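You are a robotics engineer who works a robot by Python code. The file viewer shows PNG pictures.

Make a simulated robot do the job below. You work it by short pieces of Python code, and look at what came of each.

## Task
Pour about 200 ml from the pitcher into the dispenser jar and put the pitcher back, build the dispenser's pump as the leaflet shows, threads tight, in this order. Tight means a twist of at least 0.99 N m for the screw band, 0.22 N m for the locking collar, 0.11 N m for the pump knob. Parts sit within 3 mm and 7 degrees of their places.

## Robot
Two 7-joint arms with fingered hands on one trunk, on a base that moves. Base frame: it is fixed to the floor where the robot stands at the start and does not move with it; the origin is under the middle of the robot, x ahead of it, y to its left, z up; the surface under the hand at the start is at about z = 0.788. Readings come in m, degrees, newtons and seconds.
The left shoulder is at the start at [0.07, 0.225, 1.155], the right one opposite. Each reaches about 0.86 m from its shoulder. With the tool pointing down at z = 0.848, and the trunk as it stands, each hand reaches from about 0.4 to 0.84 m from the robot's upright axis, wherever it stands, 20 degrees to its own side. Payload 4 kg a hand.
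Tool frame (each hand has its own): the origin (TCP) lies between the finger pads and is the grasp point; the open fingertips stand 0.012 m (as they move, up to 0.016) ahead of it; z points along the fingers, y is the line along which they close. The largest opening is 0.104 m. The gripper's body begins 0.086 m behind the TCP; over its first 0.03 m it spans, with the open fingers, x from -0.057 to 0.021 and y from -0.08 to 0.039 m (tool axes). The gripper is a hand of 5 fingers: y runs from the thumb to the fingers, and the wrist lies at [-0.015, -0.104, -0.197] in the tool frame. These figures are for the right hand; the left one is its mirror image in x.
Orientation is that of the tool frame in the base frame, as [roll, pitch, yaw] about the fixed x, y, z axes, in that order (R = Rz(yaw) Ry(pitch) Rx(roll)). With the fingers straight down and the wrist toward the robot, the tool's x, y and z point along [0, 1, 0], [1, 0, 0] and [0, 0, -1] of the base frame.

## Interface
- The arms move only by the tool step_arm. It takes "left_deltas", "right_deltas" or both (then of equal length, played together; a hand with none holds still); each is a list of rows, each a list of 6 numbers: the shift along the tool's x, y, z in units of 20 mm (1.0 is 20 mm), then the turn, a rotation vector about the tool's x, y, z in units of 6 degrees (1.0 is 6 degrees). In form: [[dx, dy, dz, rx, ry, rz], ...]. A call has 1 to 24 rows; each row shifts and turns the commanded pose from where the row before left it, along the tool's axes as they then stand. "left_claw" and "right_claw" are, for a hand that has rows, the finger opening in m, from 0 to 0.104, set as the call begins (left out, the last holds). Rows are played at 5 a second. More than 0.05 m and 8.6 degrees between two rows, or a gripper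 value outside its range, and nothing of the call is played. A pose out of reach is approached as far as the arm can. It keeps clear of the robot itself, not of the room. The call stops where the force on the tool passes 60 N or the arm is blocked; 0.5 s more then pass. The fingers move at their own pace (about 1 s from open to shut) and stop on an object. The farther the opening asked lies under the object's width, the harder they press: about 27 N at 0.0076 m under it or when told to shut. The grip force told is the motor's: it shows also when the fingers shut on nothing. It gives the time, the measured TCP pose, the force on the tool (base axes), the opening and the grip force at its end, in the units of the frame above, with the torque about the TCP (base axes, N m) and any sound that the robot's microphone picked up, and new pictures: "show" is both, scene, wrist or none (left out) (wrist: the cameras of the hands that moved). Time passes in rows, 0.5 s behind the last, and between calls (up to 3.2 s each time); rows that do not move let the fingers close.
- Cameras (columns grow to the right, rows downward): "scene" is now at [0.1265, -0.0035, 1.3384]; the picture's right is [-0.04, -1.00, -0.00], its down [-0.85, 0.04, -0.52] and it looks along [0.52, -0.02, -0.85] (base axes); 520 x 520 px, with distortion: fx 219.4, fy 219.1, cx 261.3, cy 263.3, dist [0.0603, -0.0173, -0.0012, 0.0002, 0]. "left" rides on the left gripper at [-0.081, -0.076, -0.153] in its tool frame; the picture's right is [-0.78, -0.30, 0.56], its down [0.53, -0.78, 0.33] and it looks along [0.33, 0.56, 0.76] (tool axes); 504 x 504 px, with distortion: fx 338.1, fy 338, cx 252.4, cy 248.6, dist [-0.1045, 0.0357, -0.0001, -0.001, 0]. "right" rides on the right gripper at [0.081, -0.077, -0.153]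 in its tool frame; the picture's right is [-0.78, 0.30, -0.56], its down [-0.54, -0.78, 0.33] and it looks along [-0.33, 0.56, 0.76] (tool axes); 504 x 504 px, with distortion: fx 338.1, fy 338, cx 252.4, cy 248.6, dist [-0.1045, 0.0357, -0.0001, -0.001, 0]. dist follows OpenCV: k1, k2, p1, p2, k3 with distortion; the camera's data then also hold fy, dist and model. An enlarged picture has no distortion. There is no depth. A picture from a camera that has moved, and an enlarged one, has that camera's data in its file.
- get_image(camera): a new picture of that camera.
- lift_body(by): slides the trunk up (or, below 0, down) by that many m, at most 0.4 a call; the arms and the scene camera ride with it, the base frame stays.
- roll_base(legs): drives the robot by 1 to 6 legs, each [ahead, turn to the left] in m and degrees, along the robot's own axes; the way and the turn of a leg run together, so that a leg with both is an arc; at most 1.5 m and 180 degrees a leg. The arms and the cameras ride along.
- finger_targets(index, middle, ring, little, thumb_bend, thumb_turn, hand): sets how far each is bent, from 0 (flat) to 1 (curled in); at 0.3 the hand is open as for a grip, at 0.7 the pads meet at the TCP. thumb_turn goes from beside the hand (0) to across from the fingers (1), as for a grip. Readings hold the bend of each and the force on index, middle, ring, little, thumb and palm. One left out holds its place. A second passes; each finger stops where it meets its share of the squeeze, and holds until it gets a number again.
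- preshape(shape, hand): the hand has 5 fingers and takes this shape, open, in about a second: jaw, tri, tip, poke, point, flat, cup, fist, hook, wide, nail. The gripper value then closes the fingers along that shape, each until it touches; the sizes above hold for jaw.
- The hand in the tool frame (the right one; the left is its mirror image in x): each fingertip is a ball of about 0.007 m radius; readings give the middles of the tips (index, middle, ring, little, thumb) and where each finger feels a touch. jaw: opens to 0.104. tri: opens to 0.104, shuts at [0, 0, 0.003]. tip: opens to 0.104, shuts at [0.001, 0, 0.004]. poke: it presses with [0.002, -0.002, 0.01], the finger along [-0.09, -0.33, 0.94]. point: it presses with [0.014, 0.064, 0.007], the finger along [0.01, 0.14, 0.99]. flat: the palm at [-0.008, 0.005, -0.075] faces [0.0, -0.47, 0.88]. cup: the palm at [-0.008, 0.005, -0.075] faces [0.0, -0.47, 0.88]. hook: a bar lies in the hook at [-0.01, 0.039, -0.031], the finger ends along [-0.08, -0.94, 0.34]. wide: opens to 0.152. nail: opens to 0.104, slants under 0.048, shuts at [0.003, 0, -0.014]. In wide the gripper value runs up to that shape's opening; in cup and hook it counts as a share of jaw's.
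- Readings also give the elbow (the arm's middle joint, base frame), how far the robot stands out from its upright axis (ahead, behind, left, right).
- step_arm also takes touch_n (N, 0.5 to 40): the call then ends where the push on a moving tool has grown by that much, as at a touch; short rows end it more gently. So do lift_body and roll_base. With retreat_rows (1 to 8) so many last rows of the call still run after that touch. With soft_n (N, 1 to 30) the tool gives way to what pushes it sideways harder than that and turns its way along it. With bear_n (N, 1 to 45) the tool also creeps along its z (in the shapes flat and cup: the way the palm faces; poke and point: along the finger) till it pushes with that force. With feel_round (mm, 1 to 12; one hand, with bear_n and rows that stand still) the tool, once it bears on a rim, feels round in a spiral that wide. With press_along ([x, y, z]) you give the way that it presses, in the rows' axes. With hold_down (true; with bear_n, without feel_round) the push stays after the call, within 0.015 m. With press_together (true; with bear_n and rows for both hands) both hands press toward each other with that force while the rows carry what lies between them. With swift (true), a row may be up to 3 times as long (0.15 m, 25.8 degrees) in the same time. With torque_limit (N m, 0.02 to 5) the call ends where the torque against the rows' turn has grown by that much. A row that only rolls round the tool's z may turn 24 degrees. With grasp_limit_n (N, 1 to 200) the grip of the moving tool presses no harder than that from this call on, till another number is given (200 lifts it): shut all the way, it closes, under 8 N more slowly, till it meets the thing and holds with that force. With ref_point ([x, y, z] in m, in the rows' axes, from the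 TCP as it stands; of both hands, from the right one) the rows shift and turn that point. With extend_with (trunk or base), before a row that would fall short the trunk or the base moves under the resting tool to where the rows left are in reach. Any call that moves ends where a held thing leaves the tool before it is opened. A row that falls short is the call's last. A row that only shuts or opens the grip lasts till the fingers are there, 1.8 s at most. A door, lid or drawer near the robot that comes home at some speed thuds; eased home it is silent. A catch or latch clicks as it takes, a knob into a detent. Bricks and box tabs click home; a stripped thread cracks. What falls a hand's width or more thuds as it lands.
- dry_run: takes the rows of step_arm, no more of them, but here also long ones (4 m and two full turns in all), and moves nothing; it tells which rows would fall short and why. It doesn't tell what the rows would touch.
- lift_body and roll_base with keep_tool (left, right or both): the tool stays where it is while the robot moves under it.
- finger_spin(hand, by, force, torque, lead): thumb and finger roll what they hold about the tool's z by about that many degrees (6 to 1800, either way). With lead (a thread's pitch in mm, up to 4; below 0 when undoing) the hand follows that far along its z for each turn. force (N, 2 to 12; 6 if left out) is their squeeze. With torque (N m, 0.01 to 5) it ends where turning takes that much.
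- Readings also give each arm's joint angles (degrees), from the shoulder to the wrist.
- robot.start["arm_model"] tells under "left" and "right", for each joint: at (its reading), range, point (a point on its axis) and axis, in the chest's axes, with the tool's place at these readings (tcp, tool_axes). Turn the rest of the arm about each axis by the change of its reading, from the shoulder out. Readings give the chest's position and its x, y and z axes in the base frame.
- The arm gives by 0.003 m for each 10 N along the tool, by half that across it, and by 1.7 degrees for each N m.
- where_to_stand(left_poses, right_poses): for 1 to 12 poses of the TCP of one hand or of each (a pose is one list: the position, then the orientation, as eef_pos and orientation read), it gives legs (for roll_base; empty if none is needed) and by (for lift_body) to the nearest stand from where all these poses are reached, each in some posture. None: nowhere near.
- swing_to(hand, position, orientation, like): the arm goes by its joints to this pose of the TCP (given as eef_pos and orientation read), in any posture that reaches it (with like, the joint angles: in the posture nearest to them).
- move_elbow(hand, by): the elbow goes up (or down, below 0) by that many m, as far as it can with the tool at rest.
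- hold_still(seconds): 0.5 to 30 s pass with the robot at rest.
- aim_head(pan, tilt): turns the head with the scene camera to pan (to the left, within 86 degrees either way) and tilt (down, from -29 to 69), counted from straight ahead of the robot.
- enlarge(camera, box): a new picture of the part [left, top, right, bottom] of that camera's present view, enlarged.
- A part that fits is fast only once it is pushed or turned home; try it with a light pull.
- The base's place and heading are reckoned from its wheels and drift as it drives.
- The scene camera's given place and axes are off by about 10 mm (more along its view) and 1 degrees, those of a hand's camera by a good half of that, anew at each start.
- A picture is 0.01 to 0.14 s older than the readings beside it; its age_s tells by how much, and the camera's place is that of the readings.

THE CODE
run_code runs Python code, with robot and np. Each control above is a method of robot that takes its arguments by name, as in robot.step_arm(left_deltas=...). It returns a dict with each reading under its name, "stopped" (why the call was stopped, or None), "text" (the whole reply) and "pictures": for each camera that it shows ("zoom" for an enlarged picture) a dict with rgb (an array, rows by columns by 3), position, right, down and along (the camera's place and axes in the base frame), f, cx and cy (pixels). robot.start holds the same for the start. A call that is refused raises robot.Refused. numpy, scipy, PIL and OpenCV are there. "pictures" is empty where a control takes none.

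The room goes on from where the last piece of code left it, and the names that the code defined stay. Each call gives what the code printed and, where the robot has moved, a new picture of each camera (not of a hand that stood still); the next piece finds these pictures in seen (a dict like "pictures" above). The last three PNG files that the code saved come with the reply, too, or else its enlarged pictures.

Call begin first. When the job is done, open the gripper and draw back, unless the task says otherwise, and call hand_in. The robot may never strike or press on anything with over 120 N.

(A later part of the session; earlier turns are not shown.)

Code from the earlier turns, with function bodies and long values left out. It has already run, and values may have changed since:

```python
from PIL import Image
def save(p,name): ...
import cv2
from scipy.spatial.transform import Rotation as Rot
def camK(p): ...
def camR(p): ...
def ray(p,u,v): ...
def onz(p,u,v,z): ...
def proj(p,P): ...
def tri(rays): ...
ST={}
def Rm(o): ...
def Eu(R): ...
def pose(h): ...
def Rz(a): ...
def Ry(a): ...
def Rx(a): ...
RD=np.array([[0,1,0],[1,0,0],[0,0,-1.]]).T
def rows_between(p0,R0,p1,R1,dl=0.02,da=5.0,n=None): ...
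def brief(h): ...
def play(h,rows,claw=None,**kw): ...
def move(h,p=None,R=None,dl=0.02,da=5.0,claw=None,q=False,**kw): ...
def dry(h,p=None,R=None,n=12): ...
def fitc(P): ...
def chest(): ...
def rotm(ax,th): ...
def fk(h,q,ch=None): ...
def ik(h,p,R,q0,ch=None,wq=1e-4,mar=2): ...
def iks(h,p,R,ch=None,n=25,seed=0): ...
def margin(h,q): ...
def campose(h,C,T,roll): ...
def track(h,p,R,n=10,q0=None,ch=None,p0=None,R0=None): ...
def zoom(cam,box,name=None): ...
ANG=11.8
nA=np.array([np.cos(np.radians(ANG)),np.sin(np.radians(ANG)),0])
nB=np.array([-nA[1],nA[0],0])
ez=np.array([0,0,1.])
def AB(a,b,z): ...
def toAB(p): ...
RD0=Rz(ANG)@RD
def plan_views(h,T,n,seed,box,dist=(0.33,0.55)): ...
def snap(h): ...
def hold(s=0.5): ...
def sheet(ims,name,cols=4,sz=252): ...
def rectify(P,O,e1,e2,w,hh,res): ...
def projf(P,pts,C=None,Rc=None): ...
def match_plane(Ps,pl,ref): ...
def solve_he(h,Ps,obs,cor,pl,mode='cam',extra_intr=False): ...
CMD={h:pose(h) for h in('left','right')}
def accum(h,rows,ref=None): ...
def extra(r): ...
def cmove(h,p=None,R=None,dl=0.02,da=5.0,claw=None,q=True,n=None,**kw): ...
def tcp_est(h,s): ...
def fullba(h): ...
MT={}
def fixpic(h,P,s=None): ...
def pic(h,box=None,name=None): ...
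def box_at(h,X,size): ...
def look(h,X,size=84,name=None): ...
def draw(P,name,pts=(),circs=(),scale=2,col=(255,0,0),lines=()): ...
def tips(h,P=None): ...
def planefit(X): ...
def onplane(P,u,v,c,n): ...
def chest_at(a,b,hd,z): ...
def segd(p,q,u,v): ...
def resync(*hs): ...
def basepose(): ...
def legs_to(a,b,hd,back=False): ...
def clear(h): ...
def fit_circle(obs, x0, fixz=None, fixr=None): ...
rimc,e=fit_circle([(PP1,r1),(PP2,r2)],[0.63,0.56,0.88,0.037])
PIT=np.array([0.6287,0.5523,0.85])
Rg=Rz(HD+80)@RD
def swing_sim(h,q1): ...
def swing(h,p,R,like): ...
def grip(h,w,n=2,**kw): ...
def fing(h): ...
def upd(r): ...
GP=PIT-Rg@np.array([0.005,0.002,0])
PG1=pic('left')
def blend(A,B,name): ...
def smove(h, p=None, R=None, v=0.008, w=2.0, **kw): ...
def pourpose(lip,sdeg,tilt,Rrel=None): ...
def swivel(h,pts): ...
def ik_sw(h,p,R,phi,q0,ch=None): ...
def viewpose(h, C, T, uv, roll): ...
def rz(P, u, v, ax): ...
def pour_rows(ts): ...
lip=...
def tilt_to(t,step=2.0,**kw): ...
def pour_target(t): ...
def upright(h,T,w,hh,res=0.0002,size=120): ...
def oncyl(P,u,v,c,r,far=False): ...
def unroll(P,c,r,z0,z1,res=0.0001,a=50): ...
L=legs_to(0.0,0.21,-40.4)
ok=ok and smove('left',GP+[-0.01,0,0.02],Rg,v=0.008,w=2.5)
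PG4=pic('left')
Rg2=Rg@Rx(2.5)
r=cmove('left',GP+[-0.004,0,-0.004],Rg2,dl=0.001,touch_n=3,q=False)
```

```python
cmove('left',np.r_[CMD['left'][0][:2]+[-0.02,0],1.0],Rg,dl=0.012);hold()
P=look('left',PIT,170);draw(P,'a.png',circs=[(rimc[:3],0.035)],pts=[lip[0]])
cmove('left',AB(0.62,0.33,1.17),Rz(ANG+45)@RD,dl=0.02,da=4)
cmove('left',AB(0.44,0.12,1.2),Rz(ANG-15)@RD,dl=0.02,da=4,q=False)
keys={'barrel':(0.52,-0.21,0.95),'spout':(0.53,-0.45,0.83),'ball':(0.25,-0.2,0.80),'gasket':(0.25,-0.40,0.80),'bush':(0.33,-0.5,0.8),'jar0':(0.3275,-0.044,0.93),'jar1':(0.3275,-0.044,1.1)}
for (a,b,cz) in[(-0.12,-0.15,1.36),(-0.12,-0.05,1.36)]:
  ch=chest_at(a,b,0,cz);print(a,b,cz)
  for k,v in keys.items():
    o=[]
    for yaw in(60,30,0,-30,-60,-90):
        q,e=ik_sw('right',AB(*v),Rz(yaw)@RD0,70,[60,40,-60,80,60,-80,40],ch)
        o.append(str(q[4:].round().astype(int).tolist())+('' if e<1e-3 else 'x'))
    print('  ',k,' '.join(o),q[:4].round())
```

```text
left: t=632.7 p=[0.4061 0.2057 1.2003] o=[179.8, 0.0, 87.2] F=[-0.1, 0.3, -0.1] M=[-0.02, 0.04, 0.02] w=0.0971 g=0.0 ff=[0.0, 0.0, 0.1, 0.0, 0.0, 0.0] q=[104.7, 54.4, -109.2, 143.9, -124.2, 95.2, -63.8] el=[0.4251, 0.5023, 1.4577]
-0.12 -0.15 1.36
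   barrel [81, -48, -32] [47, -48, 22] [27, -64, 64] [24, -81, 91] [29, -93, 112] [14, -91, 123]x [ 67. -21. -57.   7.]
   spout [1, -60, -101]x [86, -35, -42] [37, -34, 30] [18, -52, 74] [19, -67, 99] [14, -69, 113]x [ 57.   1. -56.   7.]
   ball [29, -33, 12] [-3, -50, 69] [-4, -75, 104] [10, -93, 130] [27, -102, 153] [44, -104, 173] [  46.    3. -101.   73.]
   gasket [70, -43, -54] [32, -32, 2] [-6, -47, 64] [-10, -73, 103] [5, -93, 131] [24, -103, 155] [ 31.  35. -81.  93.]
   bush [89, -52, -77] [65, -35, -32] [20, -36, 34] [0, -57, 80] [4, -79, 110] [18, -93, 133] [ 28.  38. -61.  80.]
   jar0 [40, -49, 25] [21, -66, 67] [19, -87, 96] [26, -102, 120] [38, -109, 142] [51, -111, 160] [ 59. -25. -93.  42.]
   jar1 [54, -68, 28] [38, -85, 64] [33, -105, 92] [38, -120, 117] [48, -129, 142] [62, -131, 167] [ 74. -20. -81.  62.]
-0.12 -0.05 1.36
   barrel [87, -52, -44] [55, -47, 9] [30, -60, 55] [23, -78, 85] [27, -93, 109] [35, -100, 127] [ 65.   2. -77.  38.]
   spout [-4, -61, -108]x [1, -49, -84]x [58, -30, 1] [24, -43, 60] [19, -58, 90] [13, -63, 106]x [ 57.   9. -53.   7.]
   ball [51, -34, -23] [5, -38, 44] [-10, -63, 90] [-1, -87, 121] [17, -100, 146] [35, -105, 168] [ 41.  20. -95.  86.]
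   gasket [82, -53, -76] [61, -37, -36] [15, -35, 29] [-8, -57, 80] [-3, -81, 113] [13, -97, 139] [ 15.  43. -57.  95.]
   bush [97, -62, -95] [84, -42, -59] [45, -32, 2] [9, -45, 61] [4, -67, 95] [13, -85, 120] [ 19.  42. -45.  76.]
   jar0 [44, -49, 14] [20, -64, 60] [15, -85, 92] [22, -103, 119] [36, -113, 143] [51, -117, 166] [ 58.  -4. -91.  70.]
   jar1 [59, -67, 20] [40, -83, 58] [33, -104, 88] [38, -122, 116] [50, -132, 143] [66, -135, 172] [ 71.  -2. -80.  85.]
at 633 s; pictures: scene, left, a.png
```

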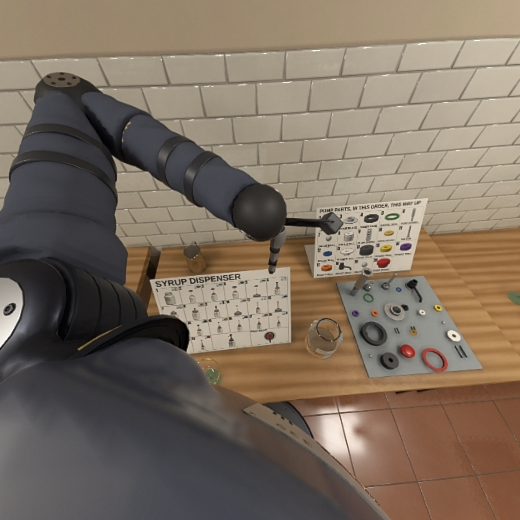

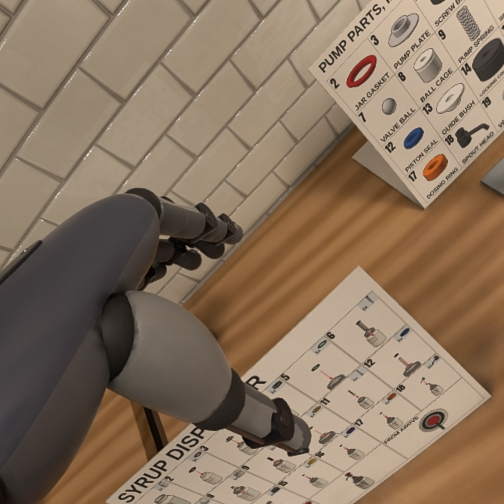

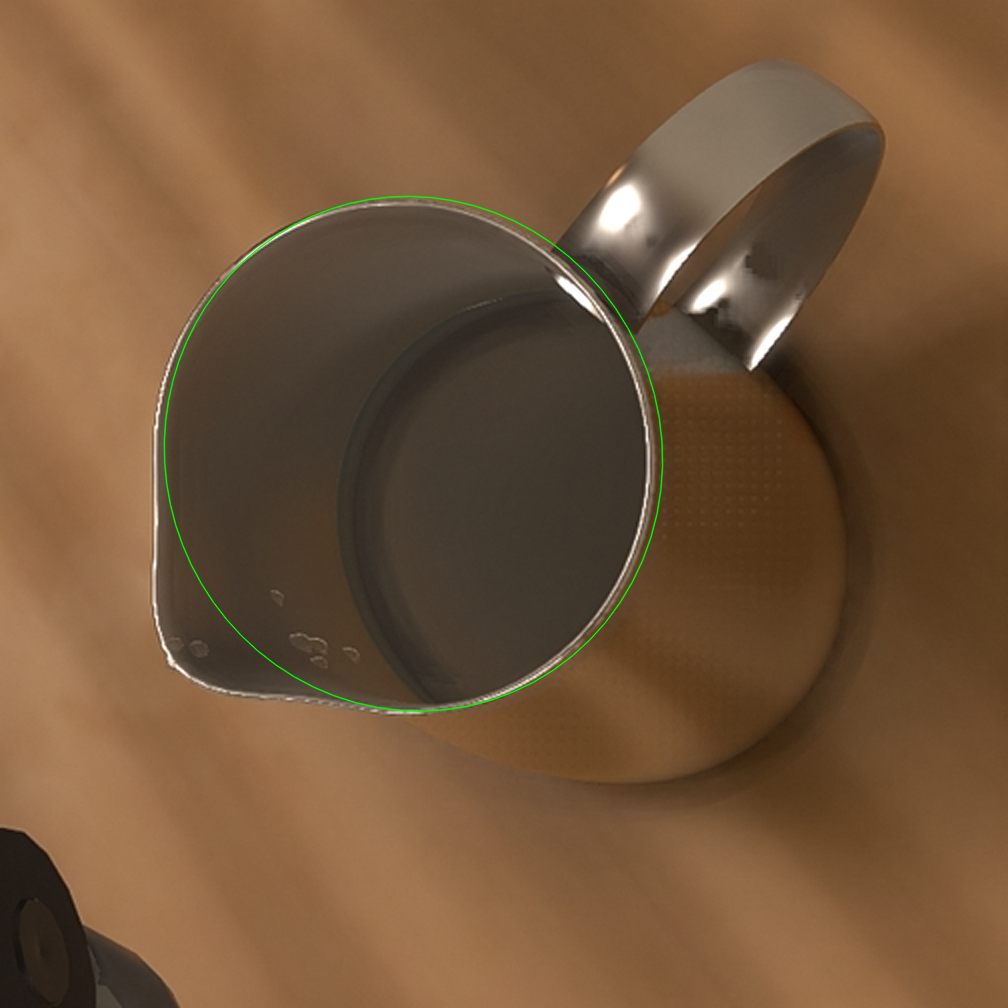

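```python
L=legs_to(-0.11,-0.06,0,back=True);print(L)
r=upd(robot.roll_base(legs=L));print(extra(r),r['stopped'],basepose());resync()
r=upd(robot.aim_head(pan=-12,tilt=62));brief('left');brief('right')
ph=AB(0.30,-0.30,1.15);Rw=Rz(20)@RD0
for like in([60,40,-60,100,30,-80,70],):
    q1,e=ik_sw('right',ph,Rw,70,like);print(q1.round(),e);swing_sim('right',q1)
```

```text
[[0, 109.1280561239945], [-0.30082800709545904, 0], [0, -68.72805612399452]]
[] None (array([-0.1029, -0.064 ]), 0.1999999999999993)
left: t=646.8 p=[0.2642 0.2046 1.2002] o=[-179.8, -0.4, 127.8] F=[0.3, -0.2, -0.2] M=[0.0, -0.01, -0.02] w=0.0971 g=0.0 ff=[0.1, 0.0, 0.0, 0.1, 0.0, 0.0] q=[104.8, 54.2, -109.1, 143.7, -123.8, 95.2, -64.5] el=[0.0817, 0.4455, 1.4561]
right: t=646.8 p=[ 0.4924 -0.261   1.3618] o=[-179.9, 0.0, 101.5] F=[0.8, -0.9, 0.1] M=[0.0, -0.01, -0.01] w=0.0961 g=0.1 ff=[0.1, 0.1, 0.1, 0.0, 0.0, 0.0] q=[71.6, 54.4, -36.7, 111.5, -116.1, 103.4, -140.0] el=[0.2754, -0.5075, 1.3614]
[ 13.  66. -20. 141.  49. -74.  36.] 4.478881220863043e-16
   tcp [ 0.3  -0.36  1.15] [ 0.46 -0.15  1.54]
   cam [ 0.2  -0.36  1.29] [ 0.4  -0.25  1.56]
   wrist [ 0.21 -0.37  1.35] [ 0.32 -0.35  1.56]
   elbow [ 0.02 -0.59  1.28] [ 0.17 -0.55  1.36]
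at 647 s; pictures: scene, right, left
```

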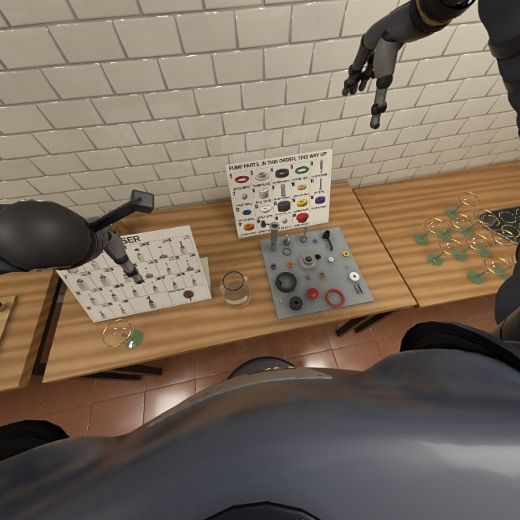

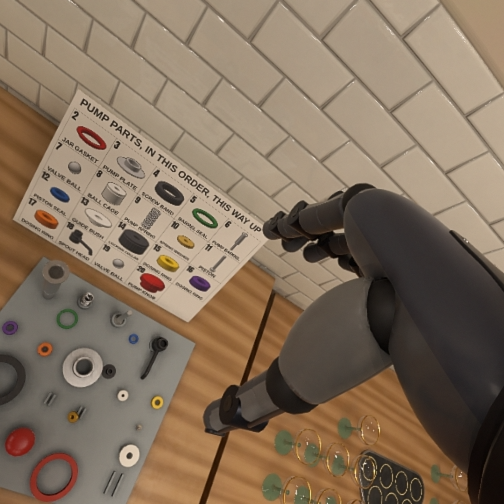

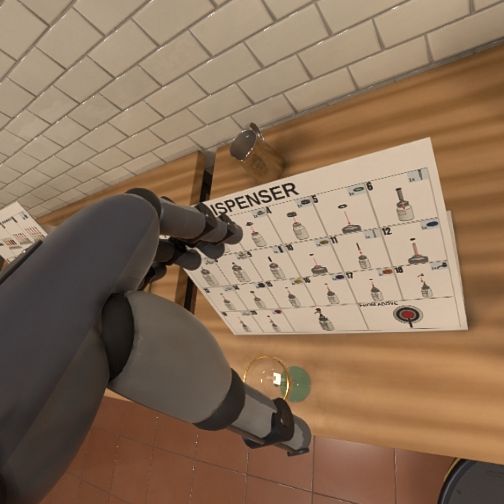

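```python
ph=AB(0.36,-0.28,1.2);q1,e=ik_sw('right',ph,Rw,70,[13,66,-20,130,49,-74,36]);print(q1.round(),e)
try:
    swing('right',ph,Rw,q1)
except robot.Refused as ex: print(ex)
```

```text
[ 46.  62. -42. 131.  57. -78.  38.] 3.0155912397670834e-16
[] None
right: t=654.6 p=[ 0.4102 -0.1999  1.1999] o=[179.9, -0.1, 122.0] F=[0.2, -0.1, -0.4] M=[0.0, -0.02, -0.01] w=0.0961 g=0.1 ff=[0.0, 0.1, 0.1, 0.0, 0.0, 0.0] q=[45.5, 62.0, -41.7, 131.3, 57.0, -78.5, 37.8] el=[0.2151, -0.5406, 1.3058]
at 655 s; pictures: scene, right
```

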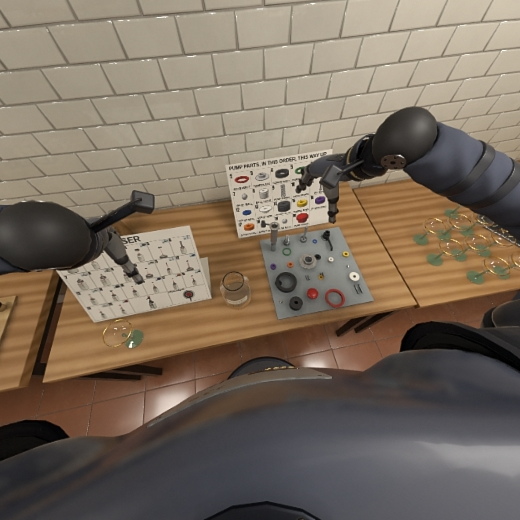

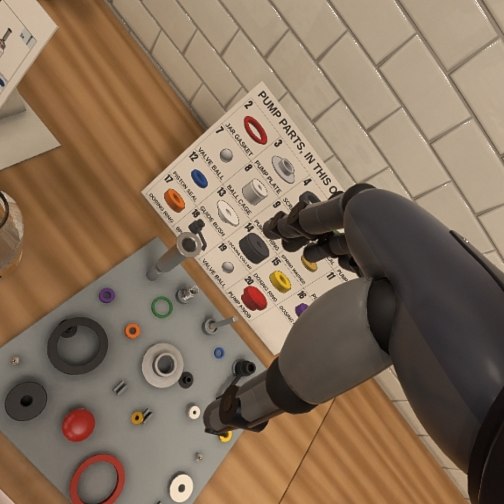

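```python
p,R=viewpose('right',AB(0.28,-0.36,1.33),AB(0.385,-0.36,0.79),(-0.42,0.18),-20)
print(toAB(p),Eu(R));q,e=track('right',p,R,5);print(q.round(),e)
cmove('right',p,R,q=False);hold()
V1=look('right',AB(0.385,-0.36,0.79),290)
def ortho(P,a0,a1,b0,b1,z,res,name=None,grid=0.05):
    im,_=rectify(P,AB(a1,b1,z),-nB,-nA,b1-b0,a1-a0,res)
    if grid:
        for a in np.arange(np.ceil(a0/grid)*grid,a1,grid):
            y=int(round((a1-a)/res));cv2.line(im,(0,y),(12,y),(255,0,0),1);cv2.putText(im,'%.3f'%a,(14,y+4),0,0.4,(255,0,0),1)
        for b in np.arange(np.ceil(b0/grid)*grid,b1,grid):
            x=int(round((b1-b)/res));cv2.line(im,(x,0),(x,12),(255,0,0),1);cv2.putText(im,'%.3f'%b,(x-20,25),0,0.4,(255,0,0),1)
    if name: Image.fromarray(im).save(name)
    return im
ortho(V1,0.19,0.59,-0.57,-0.17,0.795,0.0004,'a.png');
```

```text
[ 0.3372 -0.4325  1.1593] [-175.6792   -7.5274   92.9296]
[ 30.  92. -41. 126.  63. -53.  56.] 8.372430991890271e-08
right: t=659.7 p=[ 0.4184 -0.3524  1.1596] o=[-175.7, -7.6, 93.1] F=[0.2, 0.6, -0.6] M=[0.0, -0.02, -0.01] w=0.0961 g=0.0 ff=[0.0, 0.0, 0.1, 0.1, 0.0, 0.0] q=[27.1, 92.4, -38.7, 126.2, 62.8, -52.4, 55.7] el=[0.1108, -0.6111, 1.4178]
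at 661 s; pictures: scene, right, a.png
```

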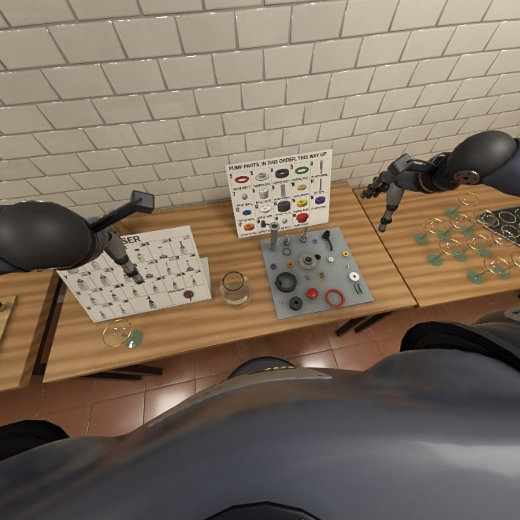

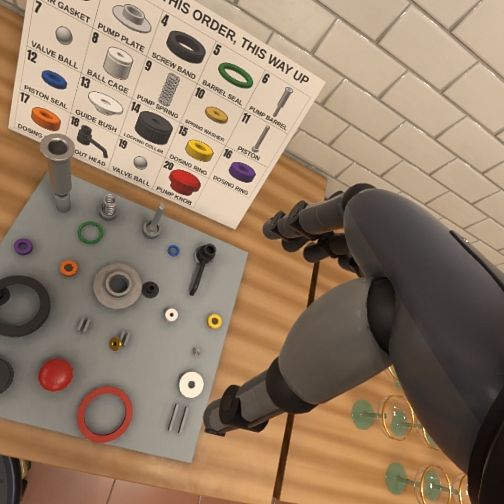

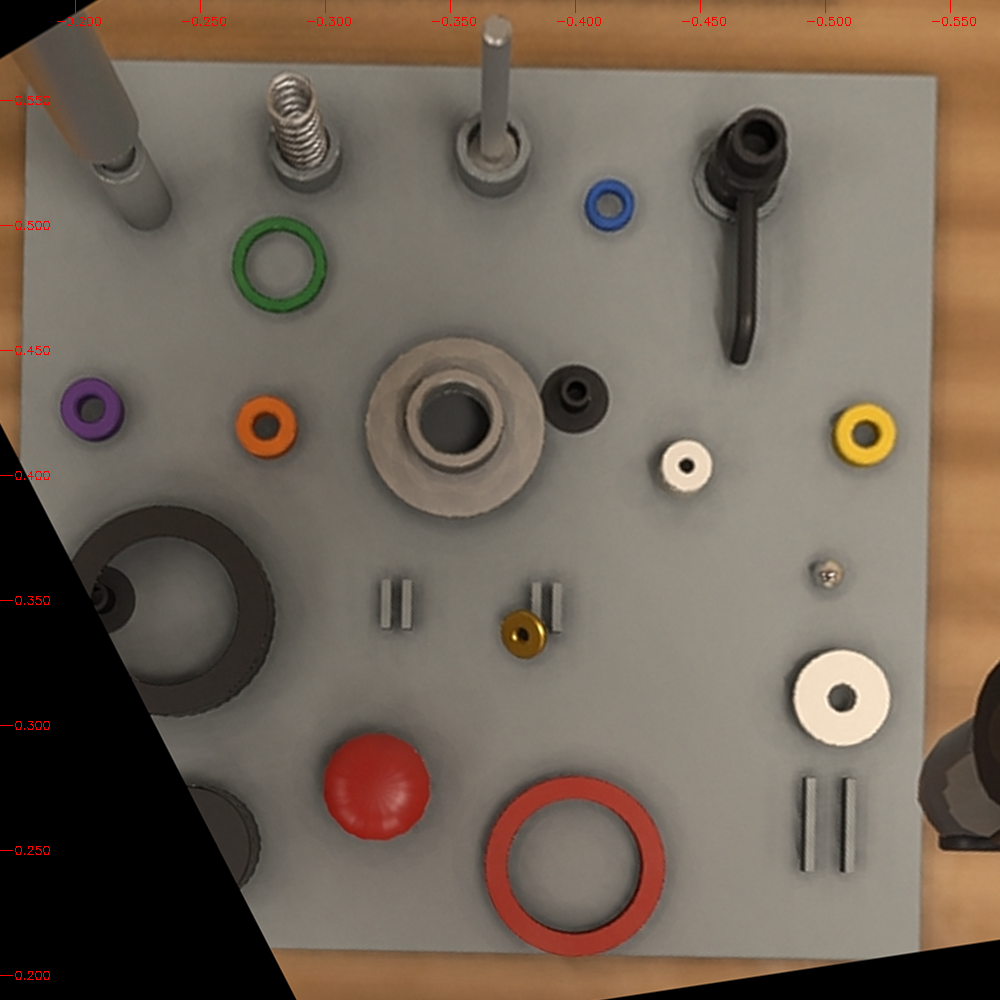

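```python
HS=np.array([[0.006,0.059,0.003,0.009],[-0.028,0.06,0,0.009],[-0.043,0.057,-0.019,0.009],[0,-0.06,0.002,0.01],[0.012,0.03,-0.065,0.014],[-0.048,0.03,-0.07,0.014],[0.008,0.06,-0.03,0.013],[-0.045,0.058,-0.04,0.012],[0,-0.055,-0.04,0.014],[0,-0.045,-0.09,0.028],[-0.018,-0.01,-0.11,0.04],[-0.015,-0.07,-0.155,0.042],[-0.015,-0.104,-0.197,0.045],[0.09,-0.087,-0.167,0.028]])
def hand_sph(h,p,R,q=None):
    S=HS.copy()
    if h=='left': S[:,0]*=-1
    X=p+S[:,:3]@R.T;r=S[:,3]
    if q is not None:
        pts=fk(h,q)[2];t=np.linspace(0,1,6)[:,None]
        X=np.vstack([X,pts[5]+(pts[3]-pts[5])*t,pts[3]+(pts[1]-pts[3])*t]);r=np.r_[r,[0.048]*6,[0.06]*6]
    return X,r
OBST={'jar':(0.3275,-0.044,0.052,0.93),'barrel':(0.508,-0.228,0.018,0.95),'spring':(0.525,-0.293,0.015,0.85),'piston':(0.525,-0.367,0.015,0.90),'spout':(0.5,-0.466,0.04,0.84),'coupe':(0.251,0.34,0.05,0.875),'band':(0.345,-0.24,0.045,0.82),'collar':(0.25,-0.25,0.025,0.82),'knob':(0.275,-0.32,0.022,0.82),'plate':(0.42,-0.352,0.036,0.815)}
def leaf_d(A,a0,b0,b1):
    s=np.clip((A[:,0]-a0)*0.5+(A[:,2]-0.788)*0.866,0,0.303);b=np.clip(A[:,1],b0,b1)
    return np.linalg.norm(A-np.c_[a0+0.5*s,b,0.788+0.866*s],axis=1)
def clearance(h,p,R,q=None,skip=()):
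    X,r=hand_sph(h,p,R,q);A=np.c_[X@nA,X@nB,X[:,2]];d={}
    d['table']=(np.hypot(np.maximum(0.168-A[:,0],0),np.maximum(A[:,2]-0.797,0)+np.maximum(0.74-A[:,2],0))-r).min()
    d['leafL']=(leaf_d(A,0.34,0.05,0.48)-r).min();d['leafR']=(leaf_d(A,0.595,-0.51,-0.08)-r).min()
    for k,(a,b,rr,z) in OBST.items(): d[k]=(np.hypot(np.maximum(np.hypot(A[:,0]-a,A[:,1]-b)-rr,0),np.maximum(A[:,2]-z,0))-r).min()
    o='left' if h=='right' else 'right';X2,r2=hand_sph(o,*CMD[o],np.array(ST[o+'_joint angles']))
    d['other']=(np.linalg.norm(X[:,None]-X2[None],axis=2)-r[:,None]-r2[None]).min()
    for k in skip: d.pop(k,None)
    k=min(d,key=d.get);return round(d[k],3),k
def pathcheck(h,p,R,skip=(),n=8,p0=None,R0=None,q0=None):
    if p0 is None: p0,R0=CMD[h]
    q=np.array(ST[h+'_joint angles']) if q0 is None else q0;rv=Rot.from_matrix(R0.T@R).as_rotvec();worst=(9,'');em=0
    for i in range(1,n+1):
        pp=p0+(p-p0)*i/n;RR=R0@Rot.from_rotvec(rv*i/n).as_matrix();q,e=ik(h,pp,RR,q);em=max(em,e)
        worst=min(worst,clearance(h,pp,RR,q,skip))
    return worst,round(em,4),q.round()
for C,T in[(AB(0.10,-0.60,0.92),AB(0.36,-0.38,0.80)),(AB(0.06,-0.33,0.92),AB(0.36,-0.30,0.80))]:
  for uv,roll in[((-0.45,0.3),-60),((-0.45,0.3),-40),((-0.45,0.3),-80)]:
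    p,R=viewpose('right',C,T,uv,roll);print(toAB(p).round(2),Eu(R).round(),pathcheck('right',p,R))
```

```text
[ 0.26 -0.5   0.93] [126.  27. 161.] ((np.float64(0.083), 'table'), np.float64(0.0), array([ 26.,  57., -98.,  36.,  34., 100.,   1.]))
[ 0.28 -0.52  0.92] [120.   8. 153.] ((np.float64(0.063), 'table'), np.float64(0.0083), array([ 21.,  42., -97.,   7.,  48., 110.,  29.]))
[ 0.25 -0.47  0.94] [136.  44. 174.] ((np.float64(0.1), 'table'), np.float64(0.0288), array([  22.,   67.,  -88.,   55., -162.,  -85.,  162.]))
[ 0.25 -0.34  0.93] [128.  26. 128.] ((np.float64(0.067), 'knob'), np.float64(0.0), array([   4.,   61.,  -80.,   92., -111.,  -64.,  131.]))
[ 0.25 -0.36  0.91] [123.   8. 119.] ((np.float64(0.057), 'table'), np.float64(0.0), array([   2.,   57.,  -80.,   84., -108.,  -75.,  151.]))
[ 0.25 -0.31  0.93] [138.  42. 141.] ((np.float64(0.076), 'knob'), np.float64(0.0), array([   2.,   63.,  -76.,  100., -111.,  -50.,  109.]))
at 661 s; pictures: none, as the robot has not moved
```

```python
PARTS={'gasket':(0.244,-0.40,0.80,0.045),'plate':(0.419,-0.352,0.805,0.045),'band':(0.342,-0.238,0.805,0.05),'green':(0.484,-0.282,0.797,0.028),'barrel':(0.508,-0.228,0.87,0.095),'ball1':(0.29,-0.195,0.80,0.025),'ball2':(0.359,-0.501,0.80,0.018),'cage':(0.402,-0.443,0.803,0.02),'spring':(0.525,-0.293,0.825,0.04),'washer':(0.337,-0.38,0.798,0.02),'piston':(0.525,-0.367,0.845,0.06),'blue':(0.507,-0.414,0.797,0.018),'bush':(0.31,-0.504,0.80,0.028),'collar':(0.25,-0.25,0.805,0.034),'yellow':(0.415,-0.514,0.80,0.02),'purple':(0.425,-0.208,0.80,0.02),'orange':(0.418,-0.277,0.80,0.02),'spout':(0.495,-0.466,0.815,0.06),'knob':(0.274,-0.321,0.805,0.032)}
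SV={k:[] for k in PARTS}
def visible(h,X):
    p,R=pose(h);u,v=projf(robot.start['pictures'][h],X,p+R@MT[h][0],R@MT[h][1])[0]
    if h=='left':u=504-u
    return 20<u<484 and 20<v<484 and (u<195 or (u<255 and v<340) or v<175)
def survey(tag,keys=None):
    hold();out=[]
    for k,(a,b,z,r) in PARTS.items():
        if keys and k not in keys: continue
        X=AB(a,b,z)
        if not visible('right',X): continue
        p,R=pose('right');d=np.linalg.norm(X-p-R@MT['right'][0]);sz=max(84,2.2*r/d*338)
        P=look('right',X,sz);P['tag']=tag;SV[k].append(P);out.append(k)
    print(tag,out)
def best_view(h,C,T,uvs,rolls,skip=()):
    best=None
    for uv in uvs:
        for roll in rolls:
            p,R=viewpose(h,C,T,uv,roll);w,e,q=pathcheck(h,p,R,skip,n=4)
            if e>1e-3: continue
            sc=min(margin(h,q),30)/30+min(w[0],0.06)/0.03+min(abs(q[5]),30)/30
            if best is None or sc>best[0]: best=(sc,p,R,w,q,uv,roll)
    return best
def goview(h,C,T,uvs,rolls,minc=0.03,skip=()):
    b=best_view(h,C,T,uvs,rolls,skip)
    if b is None or b[3][0]<minc: print('no view',None if b is None else b[3]);return False
    r=cmove(h,b[1],b[2],dl=0.025,da=5);print('view',b[3],b[5],b[6],ST[h+'_joint angles']);return not extra(r)
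UV=[(-0.42,0.15),(-0.42,-0.1)];RO=[-70,-50,-30,-10]
for tag,C,T in[('fR',AB(0.10,-0.46,1.02),AB(0.36,-0.45,0.80)),('fL',AB(0.07,-0.27,1.02),AB(0.33,-0.27,0.80))]:
    if goview('right',C,T,UV,RO): survey(tag)
```

```text
view (np.float64(0.127), 'table') (-0.42, 0.15) -70 [20.5, 84.5, -86.7, 101.1, -99.0, -36.9, 139.0]
fR ['plate', 'band', 'green', 'barrel', 'ball2', 'cage', 'spring', 'washer', 'piston', 'blue', 'bush', 'yellow', 'purple', 'orange', 'spout']
view (np.float64(0.087), 'table') (-0.42, 0.15) -30 [9.4, 65.9, -89.8, 112.3, -71.0, -67.1, 133.1]
fL ['plate', 'band', 'green', 'barrel', 'spring', 'piston', 'blue', 'collar', 'purple', 'orange', 'knob']
at 684 s; pictures: scene, right, 409_zoom.png, 410_zoom.png, 411_zoom.png
```

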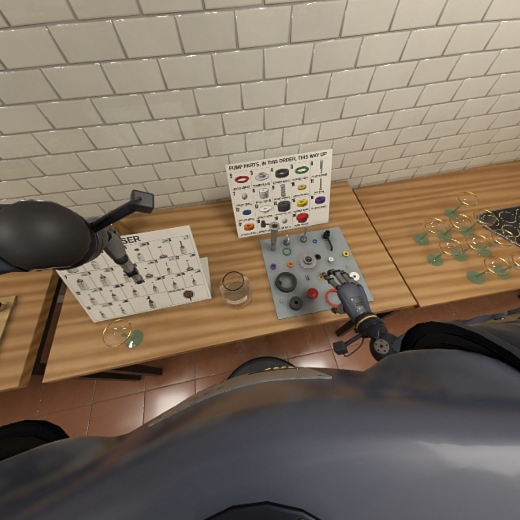

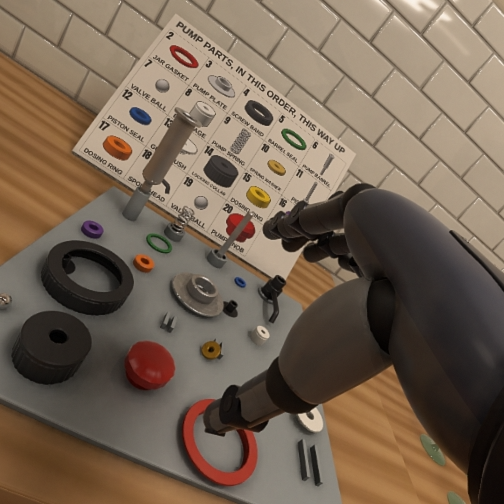

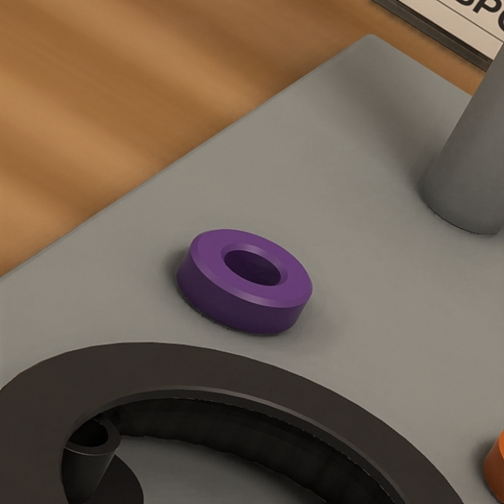

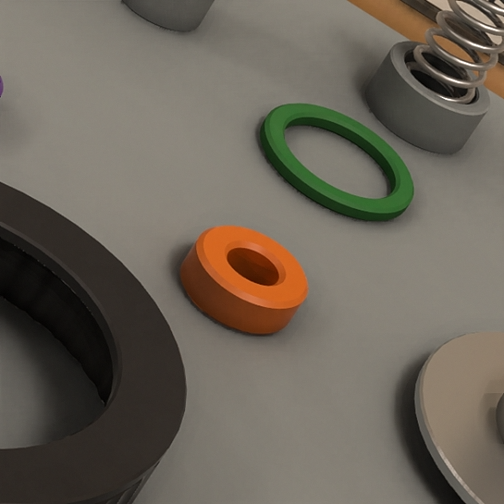

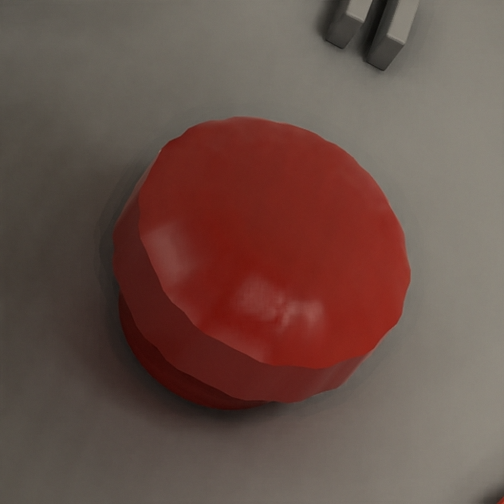

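```python
for tag,C,T in[('lowL',AB(0.02,-0.22,0.93),AB(0.33,-0.25,0.80)),('lowR',AB(0.03,-0.43,0.93),AB(0.33,-0.44,0.80))]:
    if goview('right',C,T,[(-0.42,0.15),(-0.3,0.2)],[-90,-70,-50,-30]): survey(tag)
def side_tile(P,X,half,z0,z1,res,label=''):
    d=np.array(X)-P['position'];d[2]=0;d/=np.linalg.norm(d);e1=np.cross(d,ez)
    O=np.r_[X[:2],z1]-e1*half
    im,_=rectify(P,O,e1,-ez,2*half,z1-z0,res);im=np.ascontiguousarray(im)
    for z in np.arange(np.ceil(z0*200)/200,z1,0.005):
        y=int(round((z1-z)/res));big=round(z*1000)%10==0;cv2.line(im,(0,y),(10 if big else 5,y),(255,255,0),1)
        if big: cv2.putText(im,'%d'%round(z*1000),(12,y+4),0,0.35,(255,255,0),1)
    for x in np.arange(-np.floor(half*200)/200,half,0.005):
        u=int(round((x+half)/res));cv2.line(im,(u,im.shape[0]-(10 if round(x*1000)%10==0 else 5)),(u,im.shape[0]),(255,255,0),1)
    el=np.degrees(np.arctan2(P['position'][2]-X[2],np.linalg.norm((P['position']-X)[:2])))
    cv2.putText(im,label+' el%d'%el,(45,14),0,0.45,(255,255,255),1)
    return im
def tiles(ims,name,cols):
    H=max(i.shape[0] for i in ims);W=max(i.shape[1] for i in ims)
    ims=[np.pad(i,((0,H-i.shape[0]),(0,W-i.shape[1]),(0,0))) for i in ims]
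    while len(ims)%cols: ims.append(np.zeros_like(ims[0]))
    Image.fromarray(np.vstack([np.hstack(ims[i:i+cols]) for i in range(0,len(ims),cols)])).save(name)
def lowest(k): return min(SV[k],key=lambda P:P['position'][2])
print({k:[P['tag'] for P in v] for k,v in SV.items()})
tiles([side_tile(lowest(k),AB(*PARTS[k][:3]),0.025,0.783,0.83,0.00015,k) for k in('ball1','ball2','cage','washer','blue','bush','green','yellow','knob') if SV[k]],'a.png',3)
tiles([side_tile(lowest(k),AB(*PARTS[k][:3]),0.05,0.775,0.85,0.0002,k) for k in('gasket','plate','band','collar') if SV[k]],'b.png',2)
tiles([side_tile(lowest(k),AB(*PARTS[k][:3]),0.027,0.775,0.965,0.0002,k) for k in('barrel','spring','piston','spout') if SV[k]],'c.png',4)
```

```text
view (np.float64(0.087), 'table') (-0.42, 0.15) -90 [10.9, 52.3, -95.9, 112.1, -76.8, -69.4, 65.5]
lowL ['plate', 'band', 'green', 'barrel', 'ball1', 'cage', 'spring', 'washer', 'blue', 'collar', 'purple', 'orange', 'spout', 'knob']
view (np.float64(0.102), 'table') (-0.42, 0.15) -90 [14.2, 75.2, -97.1, 99.9, -96.4, -62.0, 104.6]
lowR ['gasket', 'plate', 'band', 'green', 'barrel', 'ball1', 'ball2', 'cage', 'spring', 'washer', 'piston', 'blue', 'bush', 'collar', 'yellow', 'purple', 'orange', 'spout', 'knob']
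{'gasket': ['lowR'], 'plate': ['fR', 'fL', 'lowL', 'lowR'], 'band': ['fR', 'fL', 'lowL', 'lowR'], 'green': ['fR', 'fL', 'lowL', 'lowR'], 'barrel': ['fR', 'fL', 'lowL', 'lowR'], 'ball1': ['lowL', 'lowR'], 'ball2': ['fR', 'lowR'], 'cage': ['fR', 'lowL', 'lowR'], 'spring': ['fR', 'fL', 'lowL', 'lowR'], 'washer': ['fR', 'lowL', 'lowR'], 'piston': ['fR', 'fL', 'lowR'], 'blue': ['fR', 'fL', 'lowL', 'lowR'], 'bush': ['fR', 'lowR'], 'collar': ['fL', 'lowL', 'lowR'], 'yellow': ['fR', 'lowR'], 'purple': ['fR', 'fL', 'lowL', 'lowR'], 'orange': ['fR', 'fL', 'lowL', 'lowR'], 'spout': ['fR', 'lowL', 'lowR'], 'knob': ['fL', 'lowL', 'lowR']}
at 709 s; pictures: scene, right, a.png, b.png, c.png
```

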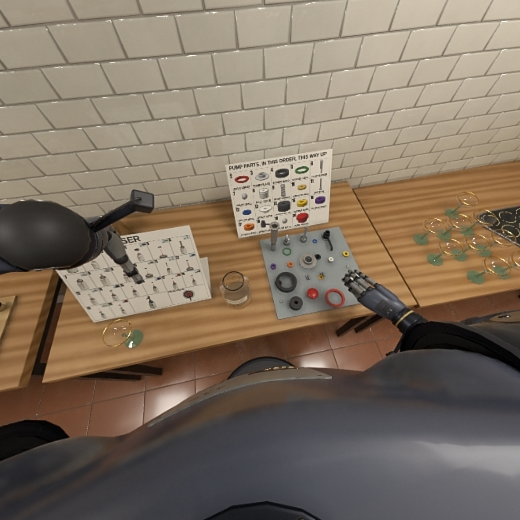

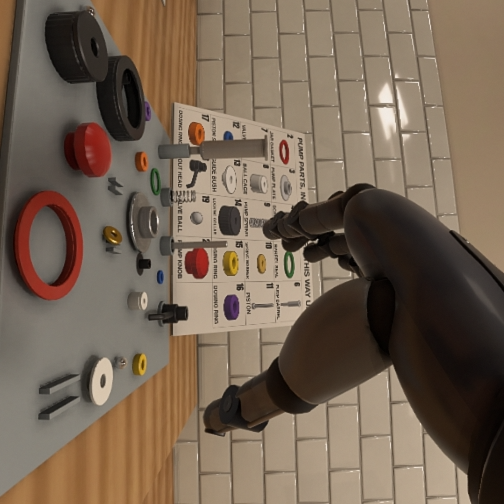

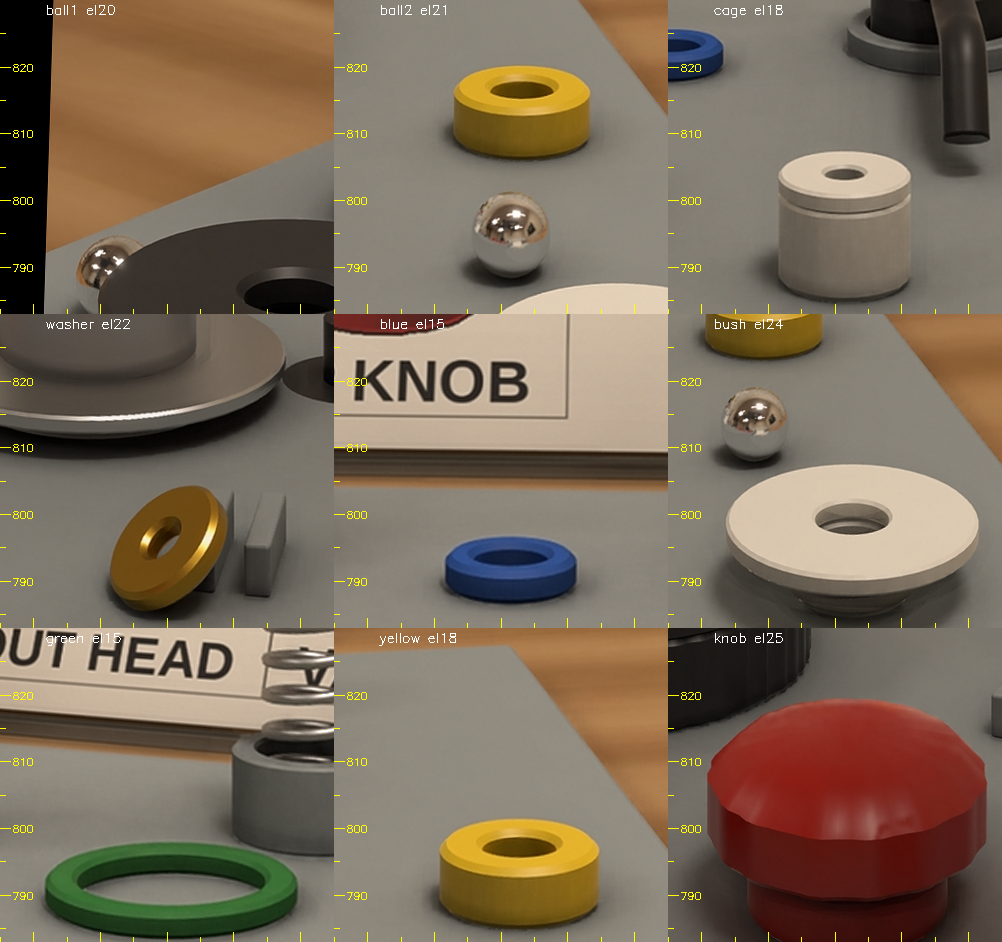

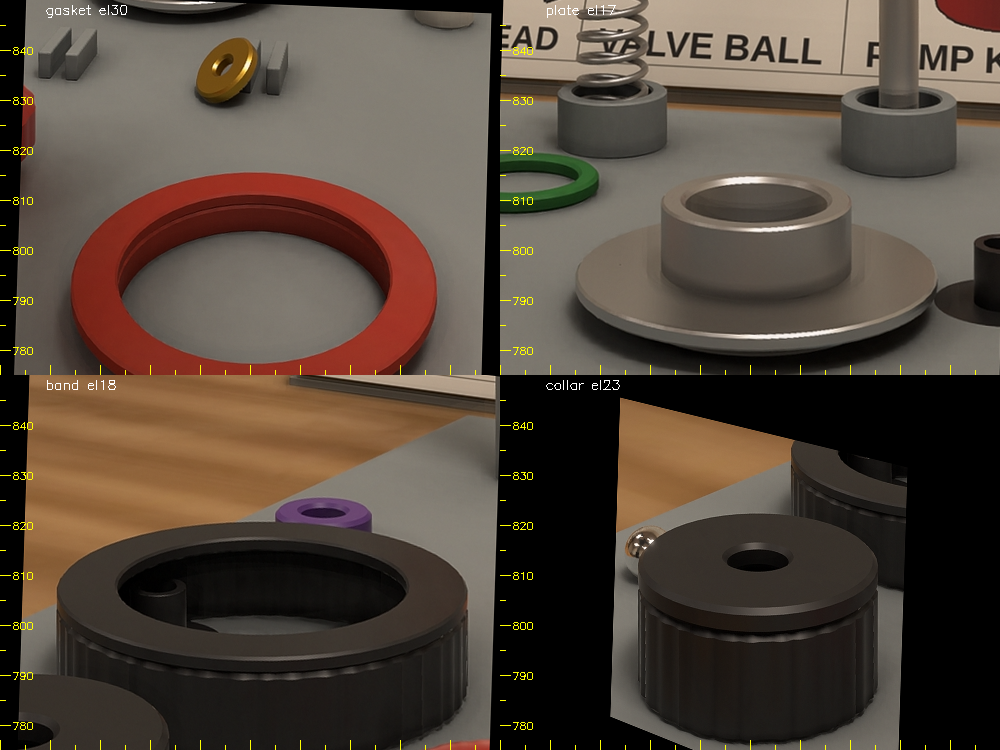

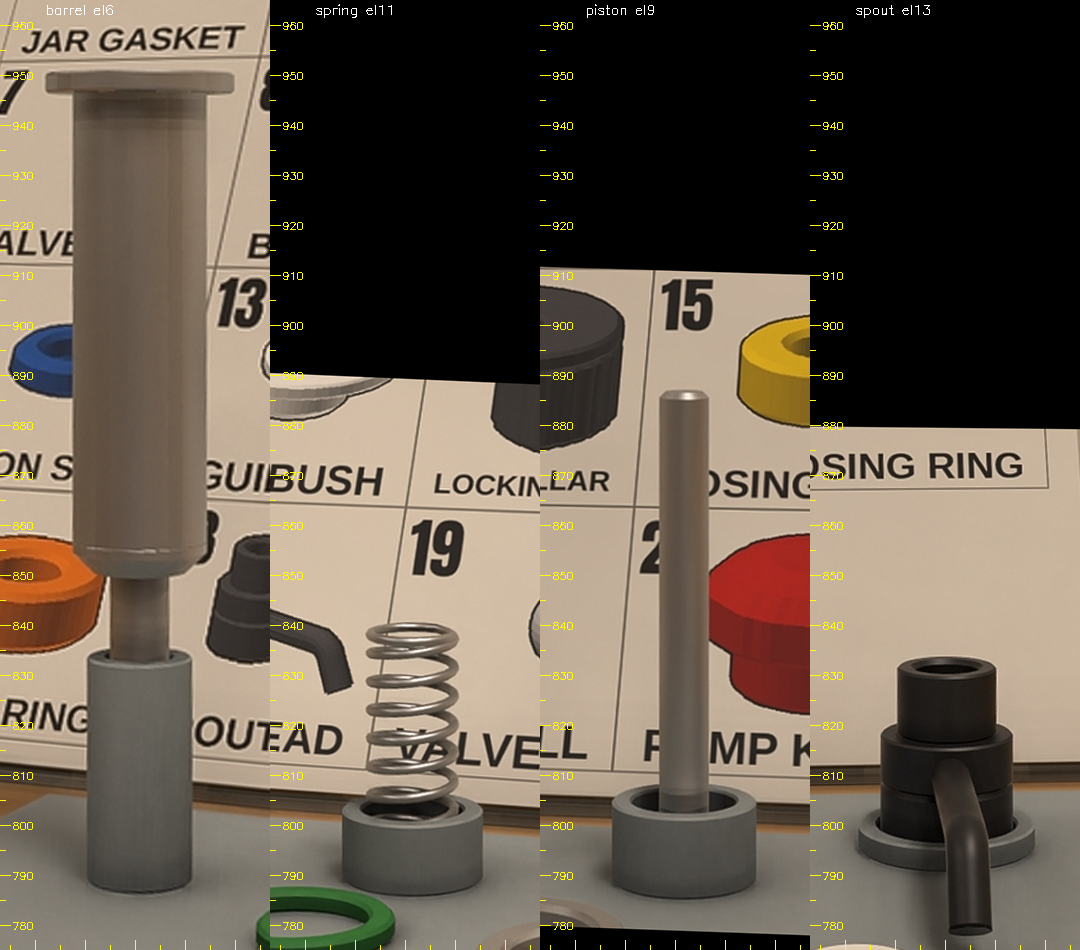

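```python
cmove('right',AB(0.30,-0.42,1.03),Rz(5)@RD0@Rx(-15),dl=0.025,da=5,q=False)
def topview(tag,a,b,z=1.16,yaw=15):
    R=Rz(yaw)@RD0@Rx(8)@Ry(-8)
    Rc=R@MT['right'][1];w=Rc@np.array([-0.42,0.25,1]);w/=np.linalg.norm(w)
    C=AB(a,b,0.79)-w*(z-0.79)/-w[2];p=C-R@MT['right'][0]
    print(toAB(p),toAB(C),pathcheck('right',p,R,n=4))
    cmove('right',p,R,dl=0.025,da=5);survey(tag)
topview('t1',0.31,-0.44)
topview('t2',0.46,-0.44,1.18)
topview('t3',0.46,-0.25,1.2)
topview('t4',0.31,-0.25)
brief('right')
```

```text
right: t=714.5 p=[ 0.3797 -0.349   1.0288] o=[164.9, 0.2, 107.0] F=[0.0, -0.3, -0.1] M=[0.01, -0.01, 0.01] w=0.0961 g=0.1 ff=[0.0, 0.0, 0.1, 0.0, 0.0, 0.0] q=[30.2, 89.4, -80.3, 126.6, -21.2, -35.1, 103.4] el=[0.1123, -0.6072, 1.3931]
[ 0.3394 -0.4354  1.0081] [ 0.2551 -0.3489  1.16  ] ((np.float64(0.148), 'piston'), np.float64(0.0), array([ 47.,  78., -79., 114.,  42., -44.,  37.]))
t1 ['gasket', 'plate', 'green', 'barrel', 'ball2', 'cage', 'spring', 'washer', 'piston', 'blue', 'bush', 'yellow', 'purple', 'orange', 'spout']
[ 0.4864 -0.4305  1.0281] [ 0.4021 -0.344   1.18  ] ((np.float64(0.107), 'piston'), np.float64(0.0), array([ 62.,  59., -80.,  86.,  60., -49.,  18.]))
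t2 ['plate', 'green', 'ball2', 'cage', 'spring', 'piston', 'blue', 'yellow', 'spout']
[ 0.4835 -0.2356  1.0481] [ 0.3991 -0.149   1.2   ] ((np.float64(0.077), 'barrel'), np.float64(0.0), array([ 65.,  39., -82.,  94.,  44., -66.,  43.]))
t3 ['plate', 'green', 'barrel', 'cage', 'spring', 'purple', 'orange']
[ 0.3394 -0.2454  1.0081] [ 0.2551 -0.1589  1.16  ] ((np.float64(0.062), 'barrel'), np.float64(0.0), array([ 51.,  51., -85., 120.,  27., -71.,  60.]))
t4 ['gasket', 'plate', 'band', 'green', 'barrel', 'ball1', 'collar', 'purple', 'orange', 'knob']
right: t=741.6 p=[ 0.381  -0.1696  1.0094] o=[-171.8, 8.1, 118.0] F=[0.0, -0.4, 0.6] M=[0.03, 0.0, -0.01] w=0.0961 g=0.0 ff=[0.0, 0.0, 0.1, 0.1, 0.0, 0.0] q=[52.5, 51.2, -85.7, 120.2, 27.5, -71.5, 60.1] el=[0.2553, -0.494, 1.2789]
at 747 s; pictures: scene, right, 498_zoom.png, 499_zoom.png, 500_zoom.png
```

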